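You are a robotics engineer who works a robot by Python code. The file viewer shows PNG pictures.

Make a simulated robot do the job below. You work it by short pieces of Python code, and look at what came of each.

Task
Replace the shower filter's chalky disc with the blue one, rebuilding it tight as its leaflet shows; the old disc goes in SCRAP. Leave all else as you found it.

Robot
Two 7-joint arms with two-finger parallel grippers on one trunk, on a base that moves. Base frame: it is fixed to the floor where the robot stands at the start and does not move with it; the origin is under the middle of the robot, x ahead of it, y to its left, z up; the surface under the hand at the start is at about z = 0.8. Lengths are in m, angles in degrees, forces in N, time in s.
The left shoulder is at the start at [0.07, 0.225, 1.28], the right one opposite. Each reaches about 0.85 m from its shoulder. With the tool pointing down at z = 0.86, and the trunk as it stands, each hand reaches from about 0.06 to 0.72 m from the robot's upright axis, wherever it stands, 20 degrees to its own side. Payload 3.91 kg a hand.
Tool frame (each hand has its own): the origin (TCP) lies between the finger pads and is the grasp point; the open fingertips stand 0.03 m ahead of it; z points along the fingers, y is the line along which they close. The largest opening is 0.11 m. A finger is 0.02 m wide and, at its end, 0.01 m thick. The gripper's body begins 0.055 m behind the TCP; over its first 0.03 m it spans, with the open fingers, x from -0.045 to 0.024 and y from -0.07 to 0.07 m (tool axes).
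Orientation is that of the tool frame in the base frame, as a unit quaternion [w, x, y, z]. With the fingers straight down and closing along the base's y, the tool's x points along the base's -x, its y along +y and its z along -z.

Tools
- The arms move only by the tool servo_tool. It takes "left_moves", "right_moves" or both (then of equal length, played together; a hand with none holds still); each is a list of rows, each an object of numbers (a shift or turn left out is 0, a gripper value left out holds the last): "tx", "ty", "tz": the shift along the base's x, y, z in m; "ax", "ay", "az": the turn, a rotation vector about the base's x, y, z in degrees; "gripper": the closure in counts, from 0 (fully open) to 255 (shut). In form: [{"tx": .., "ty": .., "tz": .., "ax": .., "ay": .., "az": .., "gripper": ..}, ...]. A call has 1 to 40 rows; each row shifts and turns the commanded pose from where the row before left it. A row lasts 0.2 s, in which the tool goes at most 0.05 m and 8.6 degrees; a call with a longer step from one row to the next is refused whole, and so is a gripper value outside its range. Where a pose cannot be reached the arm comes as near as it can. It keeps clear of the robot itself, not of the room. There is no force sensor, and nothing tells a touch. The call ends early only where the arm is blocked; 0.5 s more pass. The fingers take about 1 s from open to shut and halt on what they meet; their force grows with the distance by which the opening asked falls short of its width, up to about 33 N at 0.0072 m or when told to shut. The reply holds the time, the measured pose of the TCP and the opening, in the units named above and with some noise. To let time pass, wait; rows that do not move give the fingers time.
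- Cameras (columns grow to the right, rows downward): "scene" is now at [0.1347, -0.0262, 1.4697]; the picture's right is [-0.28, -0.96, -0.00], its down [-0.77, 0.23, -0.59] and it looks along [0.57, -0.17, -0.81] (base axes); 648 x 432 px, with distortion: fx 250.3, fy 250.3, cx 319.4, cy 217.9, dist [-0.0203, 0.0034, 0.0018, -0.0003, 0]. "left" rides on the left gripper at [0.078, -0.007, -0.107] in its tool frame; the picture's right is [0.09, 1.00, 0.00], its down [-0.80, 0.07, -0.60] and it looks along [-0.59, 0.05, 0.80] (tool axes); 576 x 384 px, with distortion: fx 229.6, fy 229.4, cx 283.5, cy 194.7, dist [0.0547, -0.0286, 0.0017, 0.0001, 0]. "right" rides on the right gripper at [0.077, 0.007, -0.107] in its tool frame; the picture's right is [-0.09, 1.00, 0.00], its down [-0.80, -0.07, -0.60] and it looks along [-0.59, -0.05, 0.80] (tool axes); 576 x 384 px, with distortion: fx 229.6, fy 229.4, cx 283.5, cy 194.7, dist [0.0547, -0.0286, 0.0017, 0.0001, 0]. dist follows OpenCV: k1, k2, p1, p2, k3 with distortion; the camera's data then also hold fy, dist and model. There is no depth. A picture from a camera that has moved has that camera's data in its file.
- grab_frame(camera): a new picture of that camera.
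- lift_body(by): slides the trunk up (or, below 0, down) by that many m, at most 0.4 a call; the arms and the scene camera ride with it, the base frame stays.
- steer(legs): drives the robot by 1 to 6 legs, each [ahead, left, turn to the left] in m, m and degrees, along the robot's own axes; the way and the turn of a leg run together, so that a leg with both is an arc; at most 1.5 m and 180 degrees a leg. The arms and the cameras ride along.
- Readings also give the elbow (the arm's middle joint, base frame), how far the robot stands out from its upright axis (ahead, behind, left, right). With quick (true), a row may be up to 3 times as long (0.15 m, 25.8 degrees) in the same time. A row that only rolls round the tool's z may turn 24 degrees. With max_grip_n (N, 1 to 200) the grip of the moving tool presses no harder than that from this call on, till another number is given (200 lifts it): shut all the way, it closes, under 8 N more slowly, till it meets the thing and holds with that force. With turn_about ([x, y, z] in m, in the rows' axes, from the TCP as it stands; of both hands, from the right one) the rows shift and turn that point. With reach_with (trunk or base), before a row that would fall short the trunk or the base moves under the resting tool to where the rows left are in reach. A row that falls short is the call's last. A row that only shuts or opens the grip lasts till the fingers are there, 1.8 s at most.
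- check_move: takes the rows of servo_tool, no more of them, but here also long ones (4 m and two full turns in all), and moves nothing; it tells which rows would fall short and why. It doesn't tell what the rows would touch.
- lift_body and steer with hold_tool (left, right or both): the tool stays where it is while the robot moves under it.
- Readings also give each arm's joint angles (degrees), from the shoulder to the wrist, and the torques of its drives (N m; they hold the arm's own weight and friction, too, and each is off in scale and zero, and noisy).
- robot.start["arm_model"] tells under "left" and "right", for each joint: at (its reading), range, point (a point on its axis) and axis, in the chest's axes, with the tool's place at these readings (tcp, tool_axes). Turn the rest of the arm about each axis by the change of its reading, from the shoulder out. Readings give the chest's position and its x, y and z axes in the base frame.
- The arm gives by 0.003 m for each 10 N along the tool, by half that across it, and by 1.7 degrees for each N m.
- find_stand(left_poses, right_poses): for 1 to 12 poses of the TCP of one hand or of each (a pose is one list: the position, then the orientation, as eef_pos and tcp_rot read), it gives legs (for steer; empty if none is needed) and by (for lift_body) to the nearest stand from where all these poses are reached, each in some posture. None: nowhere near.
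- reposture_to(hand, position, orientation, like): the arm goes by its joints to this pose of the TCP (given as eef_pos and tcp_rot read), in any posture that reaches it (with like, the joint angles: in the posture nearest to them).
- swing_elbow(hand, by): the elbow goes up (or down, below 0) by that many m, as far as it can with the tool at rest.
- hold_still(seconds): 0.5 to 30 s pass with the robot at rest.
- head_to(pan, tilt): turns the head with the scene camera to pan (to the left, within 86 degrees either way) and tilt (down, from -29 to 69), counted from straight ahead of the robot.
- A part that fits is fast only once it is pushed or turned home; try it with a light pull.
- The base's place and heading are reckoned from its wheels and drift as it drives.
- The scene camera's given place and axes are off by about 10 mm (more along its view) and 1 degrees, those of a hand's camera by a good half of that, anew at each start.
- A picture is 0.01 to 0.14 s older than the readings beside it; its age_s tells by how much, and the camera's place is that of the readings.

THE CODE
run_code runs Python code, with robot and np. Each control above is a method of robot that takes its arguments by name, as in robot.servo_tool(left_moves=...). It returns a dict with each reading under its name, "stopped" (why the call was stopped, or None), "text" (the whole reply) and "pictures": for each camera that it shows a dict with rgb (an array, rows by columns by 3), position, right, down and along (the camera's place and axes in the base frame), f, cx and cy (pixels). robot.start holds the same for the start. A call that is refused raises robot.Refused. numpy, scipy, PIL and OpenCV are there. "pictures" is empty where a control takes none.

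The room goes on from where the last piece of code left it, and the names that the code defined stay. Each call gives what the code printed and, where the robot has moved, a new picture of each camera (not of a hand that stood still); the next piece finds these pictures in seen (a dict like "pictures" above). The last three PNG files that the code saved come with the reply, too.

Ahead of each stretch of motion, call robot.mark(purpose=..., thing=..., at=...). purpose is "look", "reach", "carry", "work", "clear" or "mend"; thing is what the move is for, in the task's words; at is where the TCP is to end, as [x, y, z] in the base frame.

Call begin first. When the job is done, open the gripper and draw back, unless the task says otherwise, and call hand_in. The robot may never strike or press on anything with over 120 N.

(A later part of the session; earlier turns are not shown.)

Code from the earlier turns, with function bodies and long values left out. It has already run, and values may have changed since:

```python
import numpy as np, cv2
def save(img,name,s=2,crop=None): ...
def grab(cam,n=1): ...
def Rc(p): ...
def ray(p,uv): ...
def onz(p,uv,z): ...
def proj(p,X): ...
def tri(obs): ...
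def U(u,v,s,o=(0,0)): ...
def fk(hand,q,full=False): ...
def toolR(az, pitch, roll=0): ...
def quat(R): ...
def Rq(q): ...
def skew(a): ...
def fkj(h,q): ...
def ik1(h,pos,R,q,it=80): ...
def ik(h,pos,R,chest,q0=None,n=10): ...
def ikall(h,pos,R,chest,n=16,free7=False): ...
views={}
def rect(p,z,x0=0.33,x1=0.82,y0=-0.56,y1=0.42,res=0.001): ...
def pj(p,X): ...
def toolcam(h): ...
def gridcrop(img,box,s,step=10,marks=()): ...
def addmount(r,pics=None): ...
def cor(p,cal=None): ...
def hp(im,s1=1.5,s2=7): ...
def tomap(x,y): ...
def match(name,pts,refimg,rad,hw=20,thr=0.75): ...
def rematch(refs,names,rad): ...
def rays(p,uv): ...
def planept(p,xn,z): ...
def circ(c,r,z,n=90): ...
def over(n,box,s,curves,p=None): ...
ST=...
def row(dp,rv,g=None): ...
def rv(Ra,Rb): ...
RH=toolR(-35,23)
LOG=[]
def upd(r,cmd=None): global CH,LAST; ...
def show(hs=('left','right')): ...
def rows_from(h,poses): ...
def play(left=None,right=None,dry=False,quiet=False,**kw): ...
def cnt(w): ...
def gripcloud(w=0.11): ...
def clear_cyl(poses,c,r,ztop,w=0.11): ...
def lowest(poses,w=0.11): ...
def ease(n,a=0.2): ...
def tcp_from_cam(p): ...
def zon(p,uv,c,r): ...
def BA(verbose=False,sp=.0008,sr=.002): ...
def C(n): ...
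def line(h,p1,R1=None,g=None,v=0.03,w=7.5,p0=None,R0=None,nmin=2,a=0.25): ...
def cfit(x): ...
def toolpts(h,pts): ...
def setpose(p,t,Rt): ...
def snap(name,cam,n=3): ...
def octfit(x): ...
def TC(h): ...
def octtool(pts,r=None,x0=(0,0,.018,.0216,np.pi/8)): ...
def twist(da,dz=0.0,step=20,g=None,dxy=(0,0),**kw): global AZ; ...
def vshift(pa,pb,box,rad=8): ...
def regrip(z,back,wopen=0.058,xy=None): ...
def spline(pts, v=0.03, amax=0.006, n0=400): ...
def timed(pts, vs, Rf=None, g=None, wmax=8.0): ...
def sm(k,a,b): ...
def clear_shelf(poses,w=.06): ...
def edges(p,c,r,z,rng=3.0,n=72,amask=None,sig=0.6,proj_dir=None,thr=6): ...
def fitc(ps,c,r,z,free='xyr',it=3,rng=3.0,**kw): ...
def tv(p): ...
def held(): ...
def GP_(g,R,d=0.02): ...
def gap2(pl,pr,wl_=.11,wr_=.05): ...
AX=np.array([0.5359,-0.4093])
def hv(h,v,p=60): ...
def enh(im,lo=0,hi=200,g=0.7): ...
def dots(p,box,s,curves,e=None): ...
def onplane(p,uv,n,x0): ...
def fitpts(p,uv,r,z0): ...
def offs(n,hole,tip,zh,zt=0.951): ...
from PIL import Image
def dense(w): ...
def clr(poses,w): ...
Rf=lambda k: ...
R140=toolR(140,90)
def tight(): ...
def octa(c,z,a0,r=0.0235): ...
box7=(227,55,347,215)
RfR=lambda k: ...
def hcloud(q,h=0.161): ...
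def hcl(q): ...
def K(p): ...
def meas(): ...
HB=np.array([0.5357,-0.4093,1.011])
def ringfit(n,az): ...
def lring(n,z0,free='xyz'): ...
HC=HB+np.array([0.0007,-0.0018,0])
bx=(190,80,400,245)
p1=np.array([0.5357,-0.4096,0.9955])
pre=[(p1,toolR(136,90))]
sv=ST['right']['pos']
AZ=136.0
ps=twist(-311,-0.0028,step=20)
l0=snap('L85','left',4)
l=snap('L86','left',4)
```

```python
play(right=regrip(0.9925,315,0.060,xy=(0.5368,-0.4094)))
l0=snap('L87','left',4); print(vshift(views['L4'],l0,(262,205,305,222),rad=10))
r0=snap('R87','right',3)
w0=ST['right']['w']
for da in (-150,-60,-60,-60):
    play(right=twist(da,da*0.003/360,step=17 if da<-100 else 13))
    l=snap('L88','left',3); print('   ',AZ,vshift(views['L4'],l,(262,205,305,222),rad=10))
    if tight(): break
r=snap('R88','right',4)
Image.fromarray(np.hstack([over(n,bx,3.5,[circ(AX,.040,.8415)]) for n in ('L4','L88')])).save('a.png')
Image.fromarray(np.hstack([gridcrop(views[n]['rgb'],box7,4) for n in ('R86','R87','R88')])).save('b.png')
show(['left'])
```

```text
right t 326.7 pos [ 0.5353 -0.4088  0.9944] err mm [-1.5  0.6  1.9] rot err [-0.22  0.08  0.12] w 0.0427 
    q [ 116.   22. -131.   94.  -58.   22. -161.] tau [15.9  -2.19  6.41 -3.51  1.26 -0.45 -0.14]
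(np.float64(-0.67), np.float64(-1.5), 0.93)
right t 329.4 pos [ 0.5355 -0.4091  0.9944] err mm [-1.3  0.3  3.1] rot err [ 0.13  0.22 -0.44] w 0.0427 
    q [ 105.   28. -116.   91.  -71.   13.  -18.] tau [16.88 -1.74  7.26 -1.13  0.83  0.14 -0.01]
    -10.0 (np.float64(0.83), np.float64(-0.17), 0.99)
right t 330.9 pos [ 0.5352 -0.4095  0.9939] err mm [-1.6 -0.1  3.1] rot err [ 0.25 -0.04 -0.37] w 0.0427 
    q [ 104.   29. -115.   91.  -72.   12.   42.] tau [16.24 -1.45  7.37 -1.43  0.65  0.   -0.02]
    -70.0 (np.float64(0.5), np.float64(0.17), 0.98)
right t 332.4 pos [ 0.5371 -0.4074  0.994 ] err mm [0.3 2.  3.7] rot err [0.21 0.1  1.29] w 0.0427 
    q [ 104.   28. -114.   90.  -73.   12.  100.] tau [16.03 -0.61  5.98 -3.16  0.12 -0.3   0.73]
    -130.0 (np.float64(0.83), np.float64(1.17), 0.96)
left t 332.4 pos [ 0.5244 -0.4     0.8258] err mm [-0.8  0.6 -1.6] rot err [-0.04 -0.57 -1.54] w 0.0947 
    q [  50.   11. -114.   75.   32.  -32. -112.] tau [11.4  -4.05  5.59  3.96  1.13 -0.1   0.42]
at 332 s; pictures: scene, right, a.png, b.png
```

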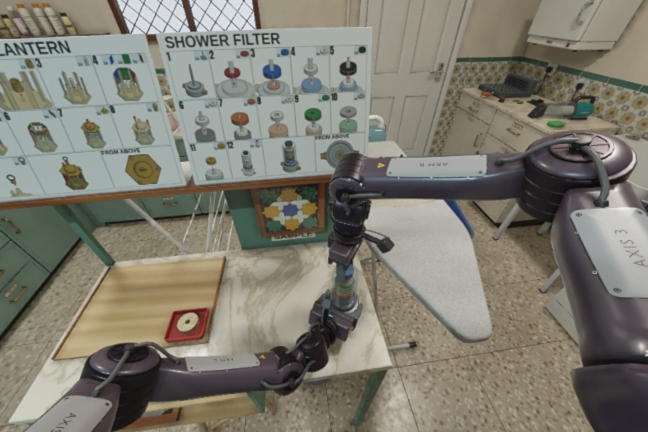

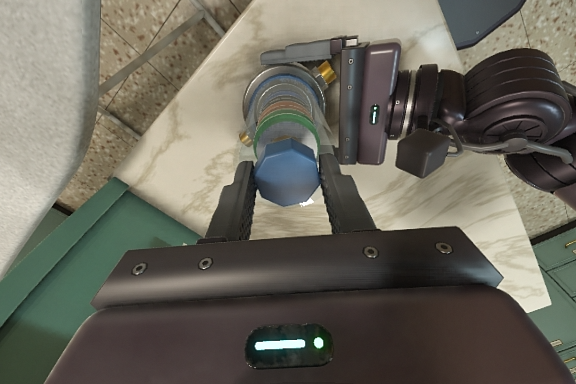

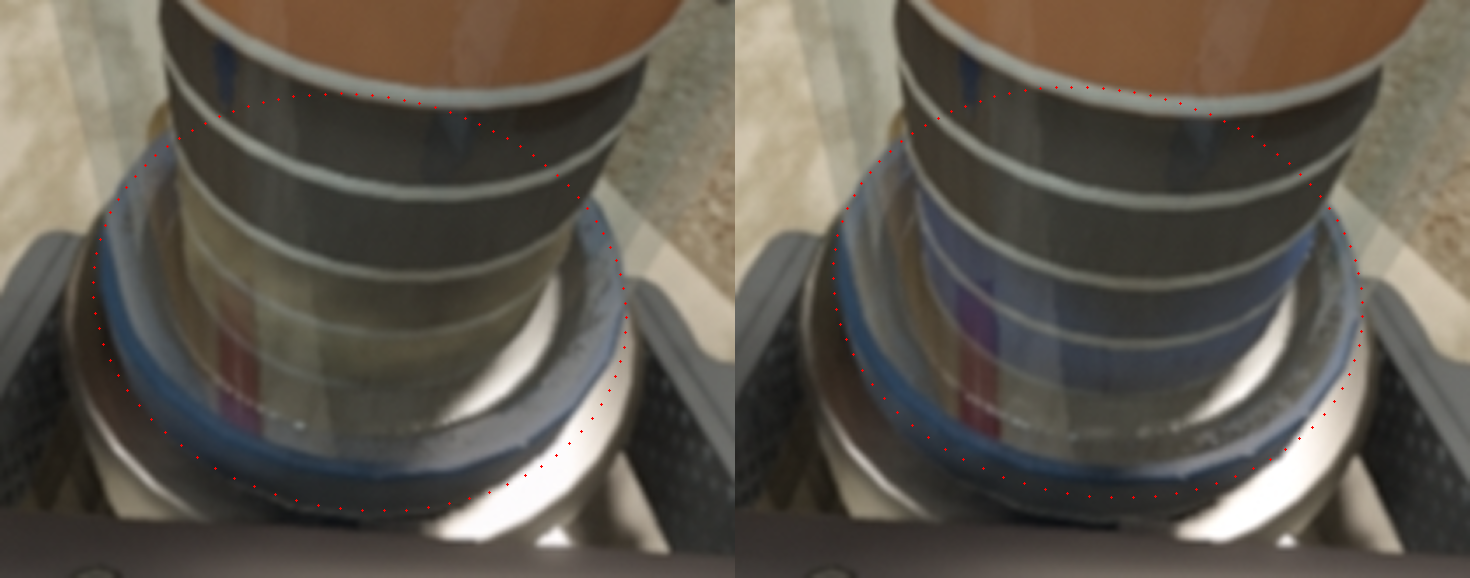

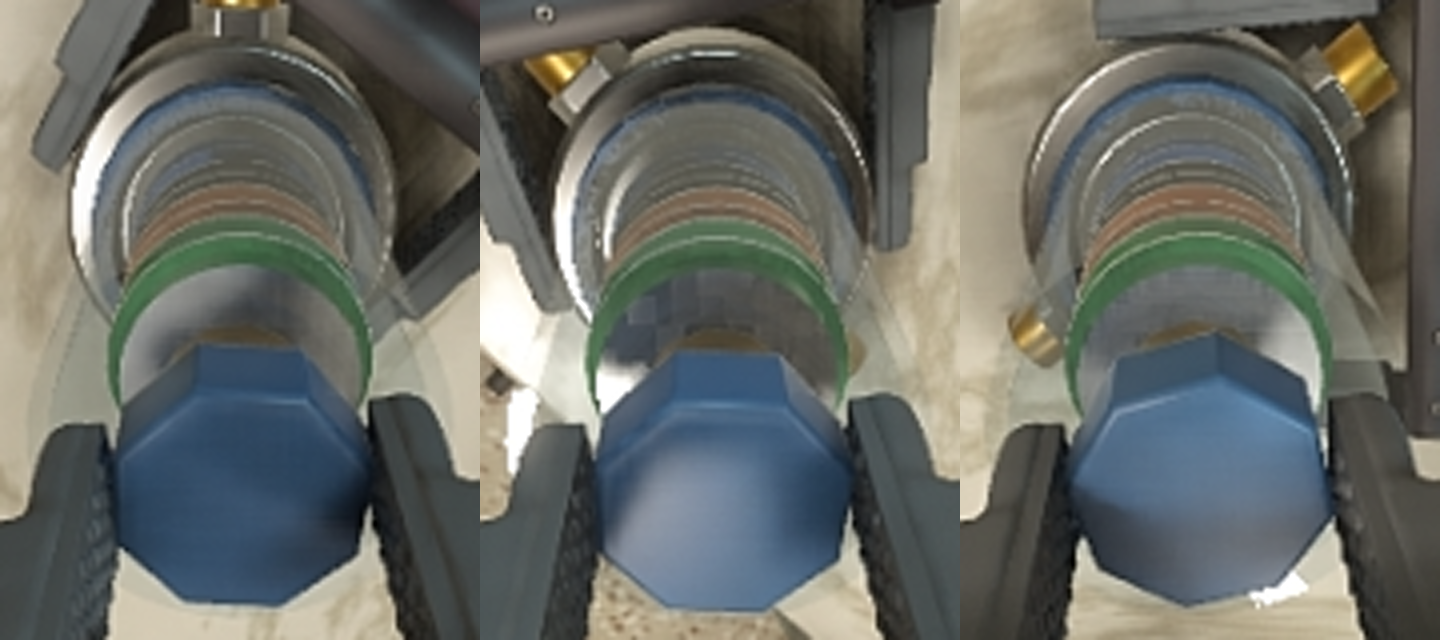

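```python
def knobang(n,pts):
    xk,e=octtool(pts,x0=(0,0,.016,.0216,0)); Rt=views[n]['Rt']; v=Rt@np.array([np.cos(xk[4]),np.sin(xk[4]),0])
    print(n,xk.round(4),round(e,2),'corner az mod 45:',round(np.degrees(np.arctan2(v[1],v[0]))%45,1),'top z',(views[n]['tcp']+Rt@xk[:3]).round(4))
Image.fromarray(np.hstack([gridcrop(views[n]['rgb'],(247,130,327,215),8) for n in ('R3','R88')])).save('a.png')
Image.fromarray(np.vstack([np.hstack([views['R2']['rgb'],views['R3']['rgb']]),np.hstack([views['R4']['rgb'],views['R88']['rgb']])])).save('b.png')
for n in ('R2','R3','R4','R88'): print(n,views[n]['position'].round(4),(np.degrees(np.arctan2(*views[n]['right'][[1,0]]))+95.2).round(1),'Rt' in views[n])
```

```text
R2 [ 0.4632 -0.4309  1.2263] 200.6 True
R3 [ 0.4655 -0.4312  1.1019] 200.7 True
R4 [ 0.4627 -0.4298  1.1013] 200.3 True
R88 [ 0.4835 -0.4642  1.1009] 231.5 True
at 332 s; pictures: a.png, b.png
```

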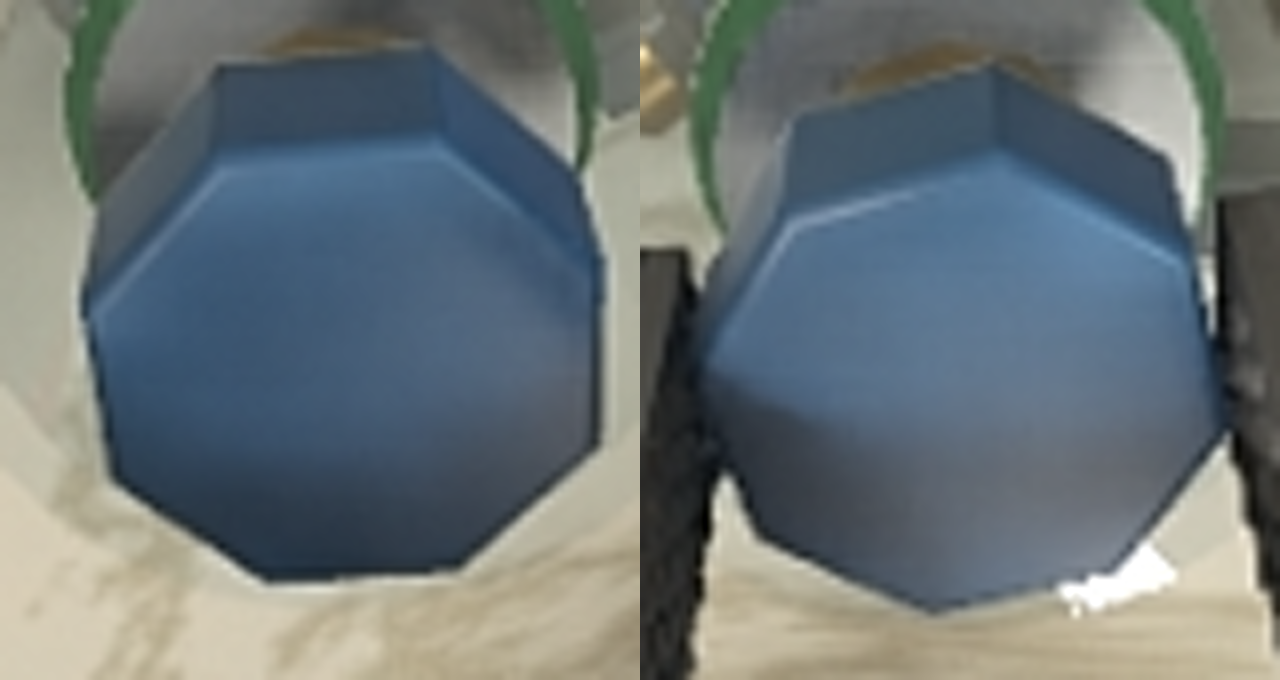

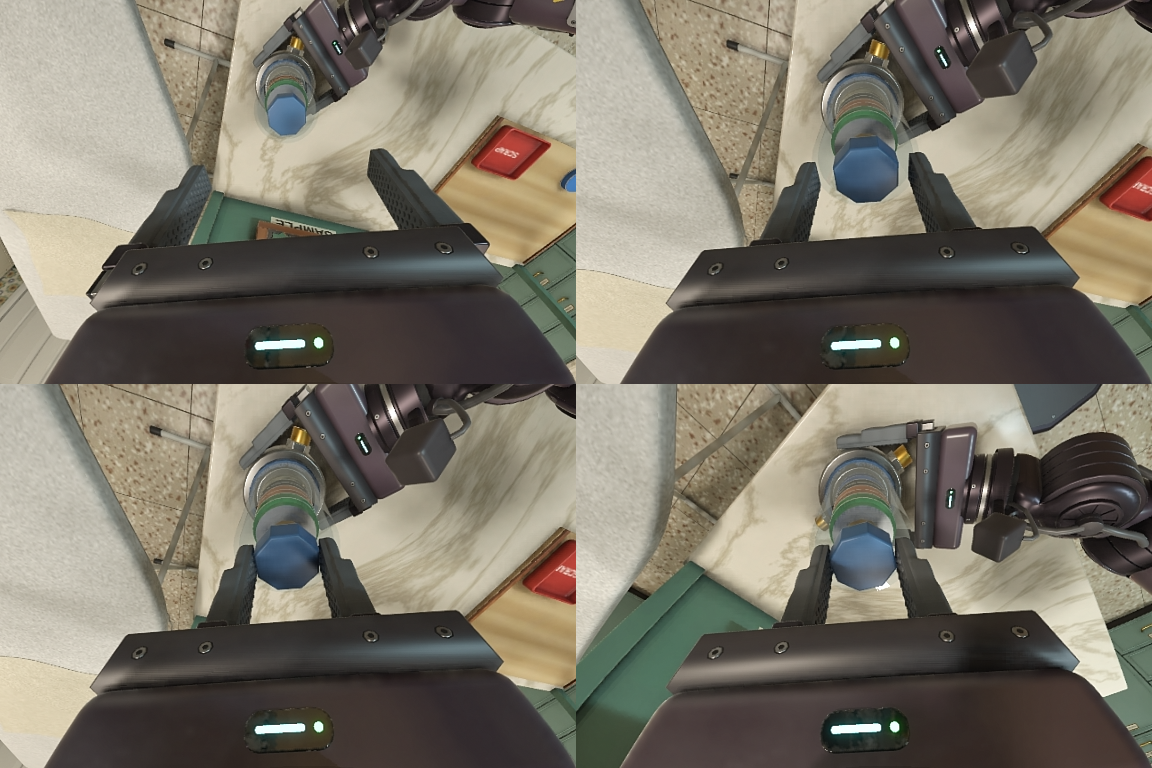

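```python
o=(247,130)
knobang('R3',[U(u,v,8,o) for u,v in [(218,152),(437,139),(600,270),(601,445),(462,570),(266,584),(112,476),(84,312)]])
knobang('R88',[U(u-640,v,8,o) for u,v in [(995,150),(1185,258),(1231,421),(1115,575),(934,615),(756,539),(696,375),(784,222)]])
for e in LOG[-8:]: print(e['time_s'],e['right_joint torques'][6],e['left_joint torques'][6])
```

```text
R3 [-0.0017 -0.0017  0.0168  0.0216  0.0018] 6.63 corner az mod 45: 20.5 top z [ 0.542  -0.4115  0.9776]
R88 [-0.0002 -0.0002  0.0168  0.0216  0.2072] 0.53 corner az mod 45: 39.5 top z [ 0.5369 -0.4076  0.977 ]
307.0 -0.08 0.22
311.6 -0.01 0.07
317.0 -0.09 -0.03
321.3 -0.15 0.04
326.7 -0.14 -0.03
329.4 -0.01 -0.02
330.9 -0.02 0.0
332.4 0.73 0.42
at 332 s; pictures: none, as the robot has not moved
```

```python
pr=ST['right']['pos'].copy(); Rr=ST['right']['R'].copy()
RE=np.array([0.455,-0.515,1.085])
PR=timed([pr,pr+[0,0,0.035],[0.515,-0.440,1.062],RE],[.008,.020,.028,.008],lambda k: toolR(np.interp(k,[0,1,3],[AZ,AZ,AZ+10]),90))
pl=ST['left']['pos'].copy(); LE=np.array([0.405,-0.290,0.925])
PL=timed([pl,pl-0.030*RH[:,2]+[0,0,0.003],pl-0.080*RH[:,2]+[0,0,0.015],LE],[.006,.016,.024,.008],lambda k:RH)
print(len(PR),len(PL)); print(clear_cyl(PR,AX[:2],.0235,.978,.066).round(3)); print((clr(PL,.11)*1000).round(0).min(0)); print(clear_cyl(PL,AX[:2],.040,.96,.11).round(3))
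print(gap2([(pl,RH)],PR,.095,.066).round(3)); print(gap2(PL,[PR[-1]],.11,.066).round(3))
play(right=PR,dry=True); play(left=PL,dry=True)
robot.mark(purpose='clear',thing='clear housing',at=RE.tolist())
play(right=[(pr,Rr,cnt(.066))]+PR)
robot.mark(purpose='clear',thing='filter base',at=LE.tolist())
play(left=[(pl,RH,0)]+PL)
s=snap('S90','scene',5); l=snap('L90','left',4); r=snap('R90','right',4)
save(s['rgb'],'s.png',2); save(l['rgb'],'l.png',2); save(s['rgb'],'a.png',5,(150,235,400,375))
```

```text
12 14
[0.009 0.009 0.022 0.038 0.053 0.068 0.082 0.094 0.104 0.113 0.12  0.126]
[48. 28.  6. 13. 11.]
[0.014 0.014 0.014 0.018 0.024 0.034 0.046 0.058 0.069 0.079 0.087 0.095 0.102 0.108]
[0.012 0.02  0.036 0.052 0.064 0.075 0.087 0.098 0.108 0.117 0.124 0.13 ]
[0.13  0.129 0.129 0.127 0.127 0.131 0.139 0.15  0.156 0.16  0.165 0.17  0.175 0.18 ]
12 rows: every row is in reach
14 rows: every row is in reach
right t 335.9 pos [ 0.4545 -0.5155  1.0878] err mm [-0.5 -0.5  2.8] rot err [ 0.2   0.11 -0.41] w 0.0656 
    q [ 131.   51. -126.  116.  -77.   21.   89.] tau [12.27 -4.5   6.54 -2.39  0.17 -0.07 -0.05]
left t 339.7 pos [ 0.4063 -0.2931  0.9241] err mm [ 1.3 -3.1 -0.9] rot err [ 0.1  -0.35 -0.33] w 0.1101 
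    q [  56.   35. -127.  118.   58.  -42. -138.] tau [ 9.92  0.69  5.01  6.36  1.34  0.64 -0.06]
at 340 s; pictures: scene, right, left, s.png, l.png, a.png
```

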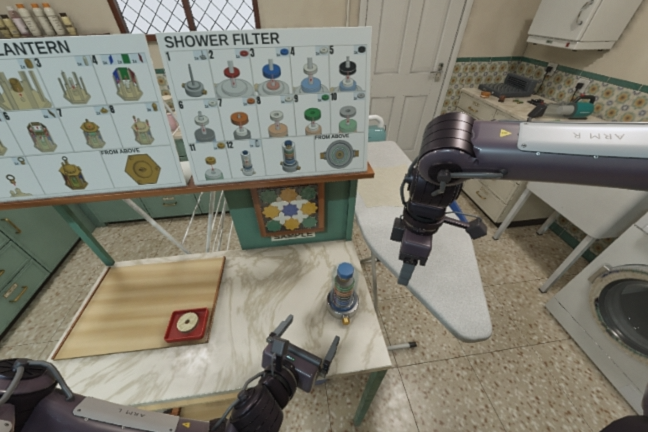

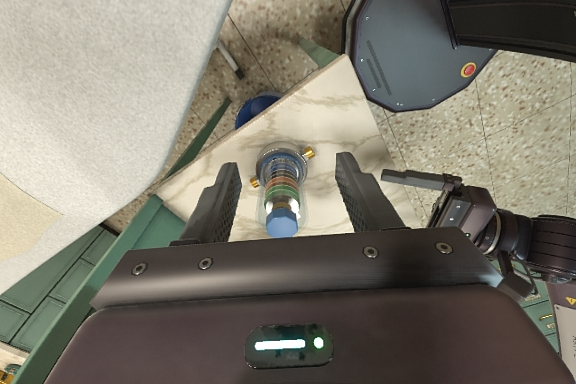

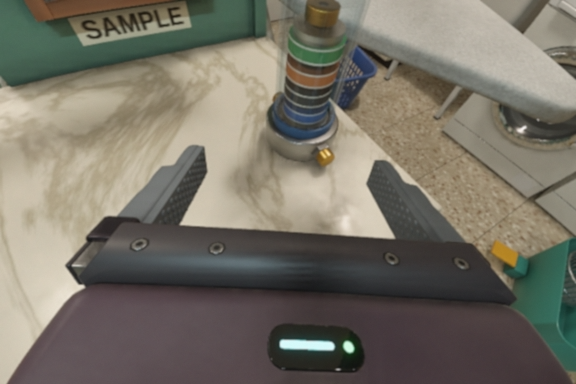

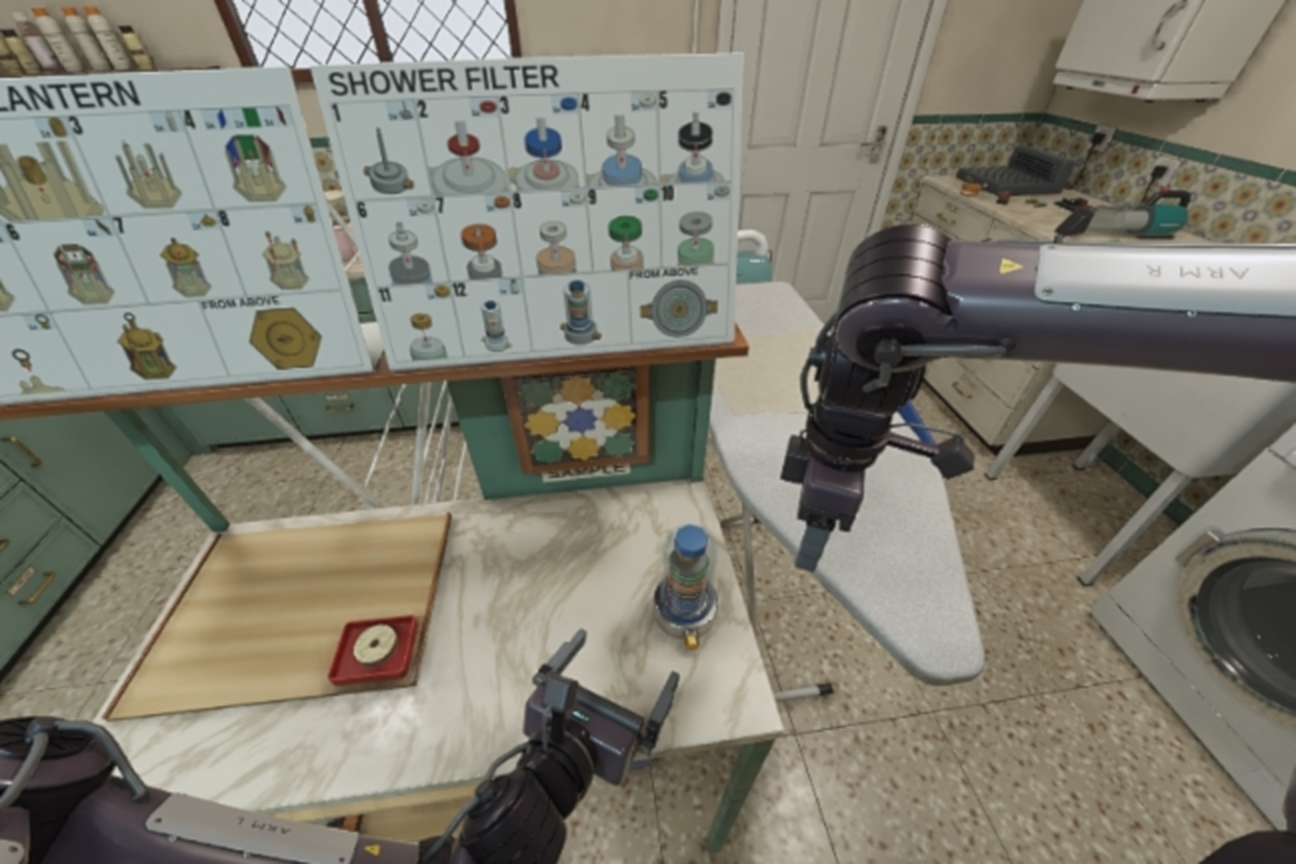

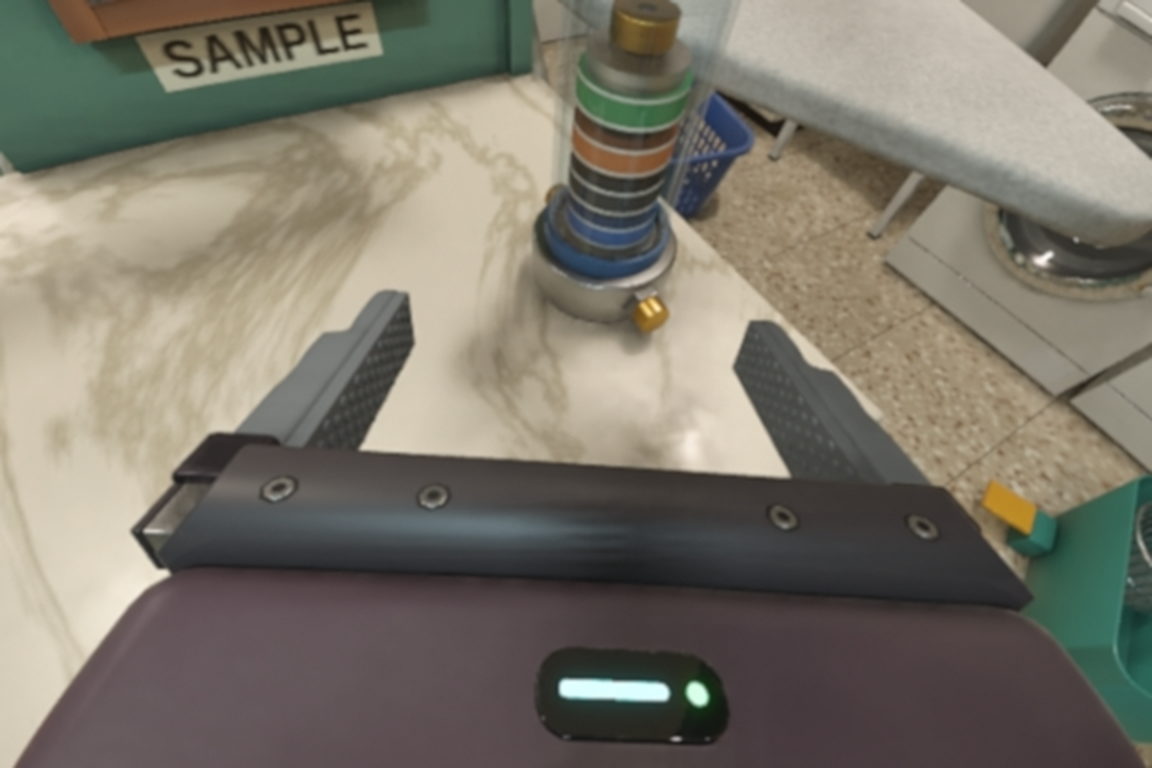

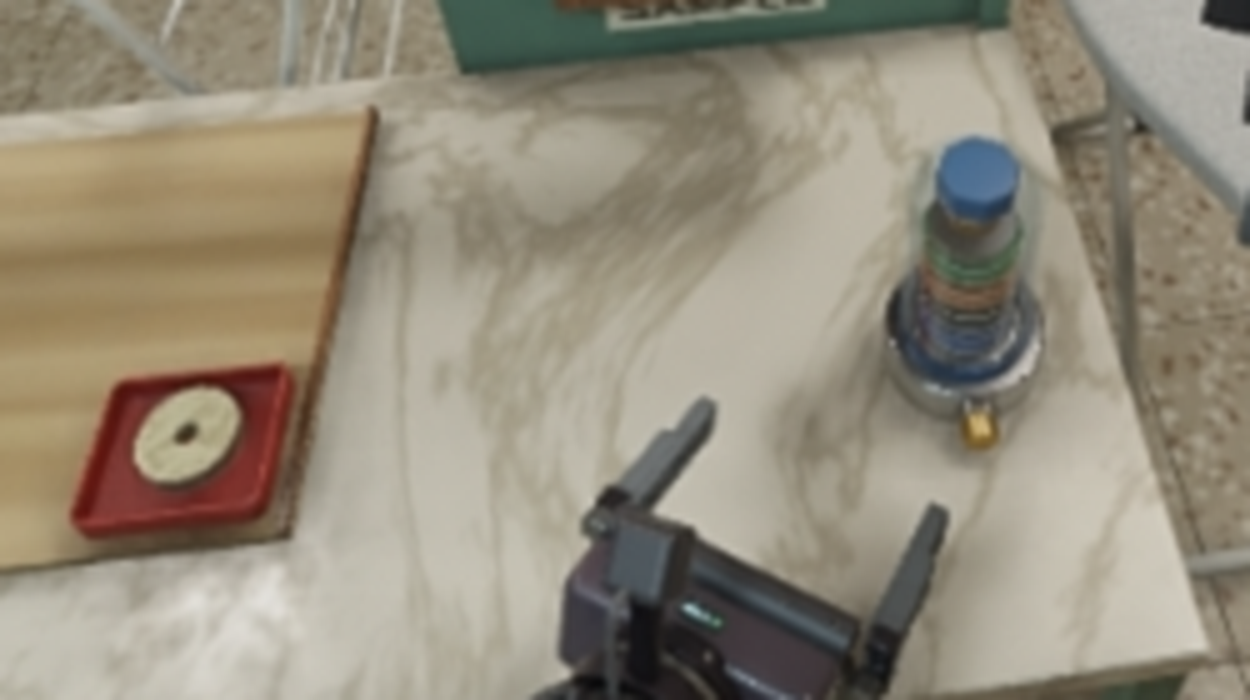

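```python
bx=(40,150,420,400)
Image.fromarray(np.vstack([gridcrop(views[n]['rgb'],bx,3) for n in ('S2','S90')])).save('a.png')
save(views['L90']['rgb'],'b.png',6,(250,0,385,175))
p=C('R90'); x,e,k=fitc([p],AX,0.048,0.815,free='xy',rng=3); print(x.round(4),e,k)
```

```text
[ 0.5363 -0.4099  0.048   0.815 ] 0.99 51
at 340 s; pictures: a.png, b.png
```

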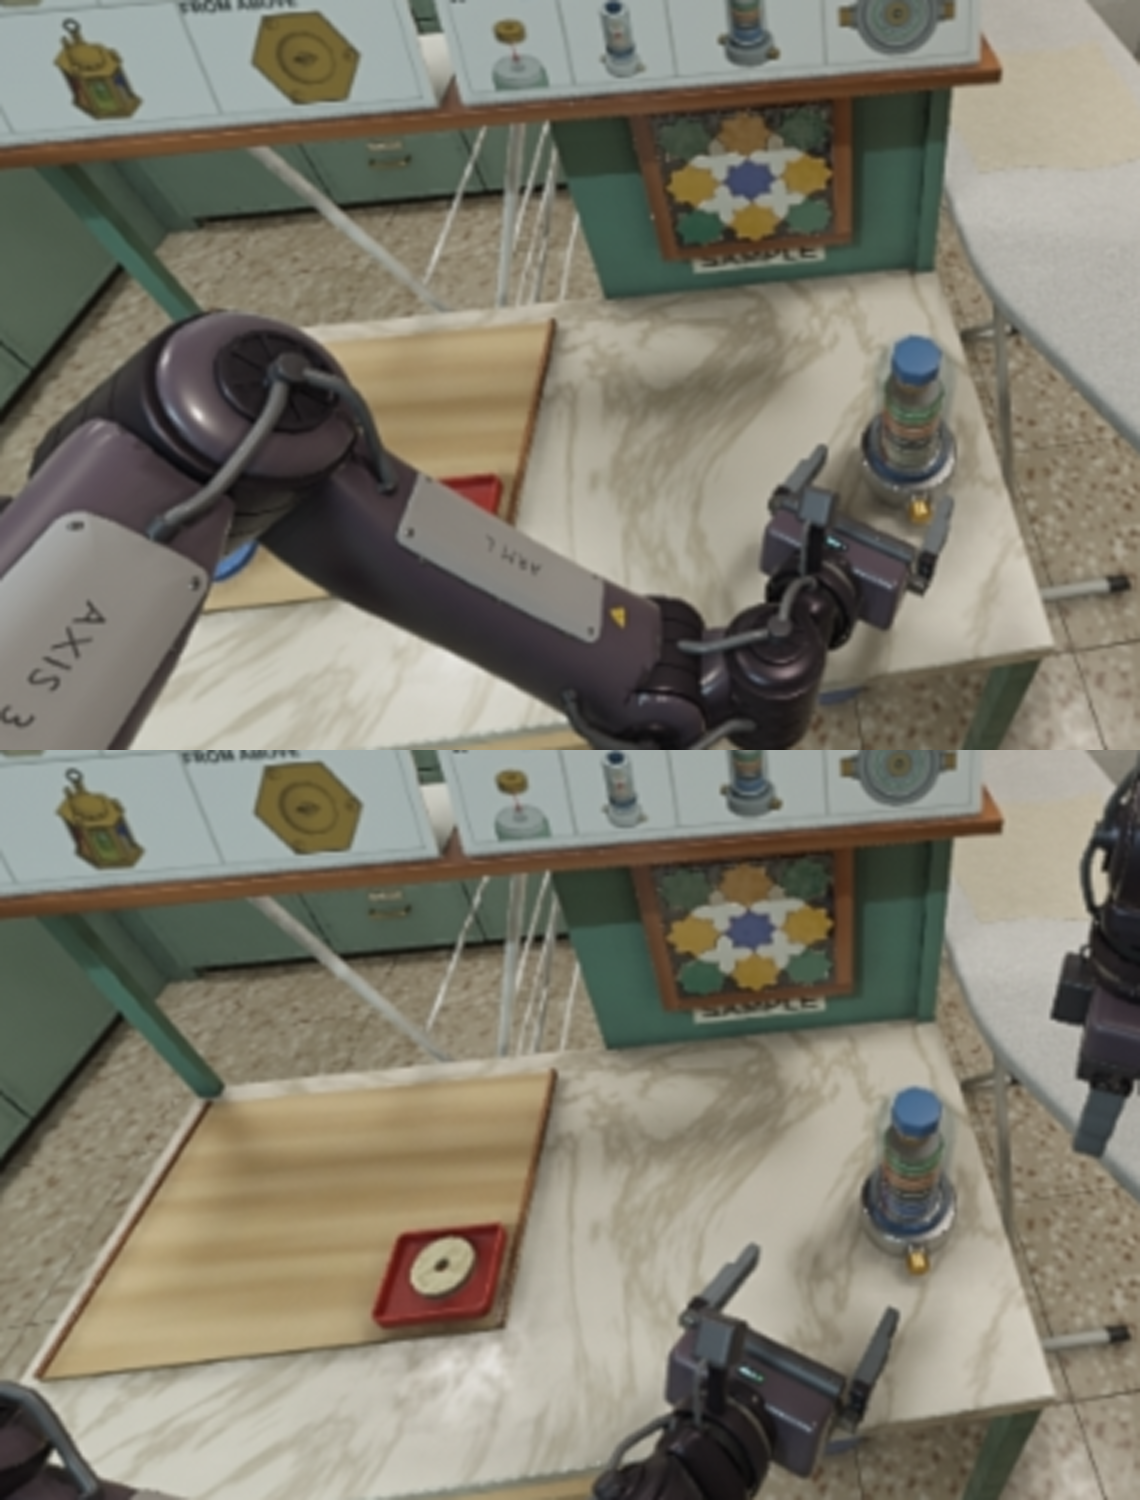

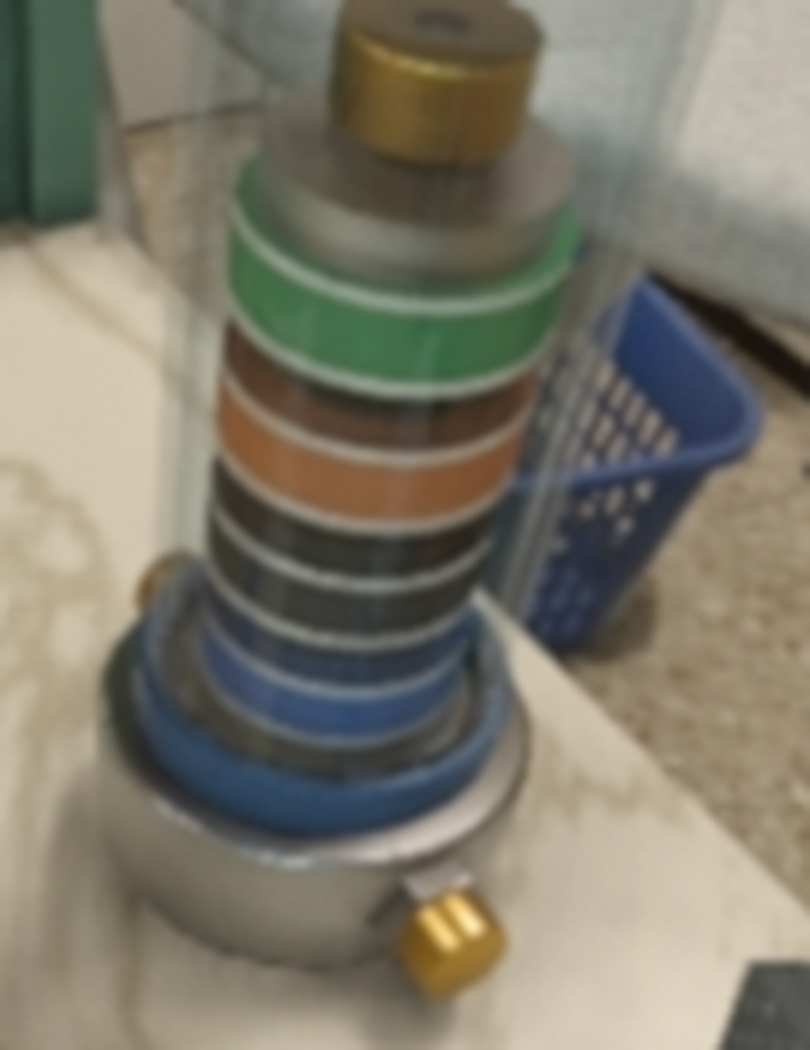

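Request:
hand_in()

```text
Handed in.
```

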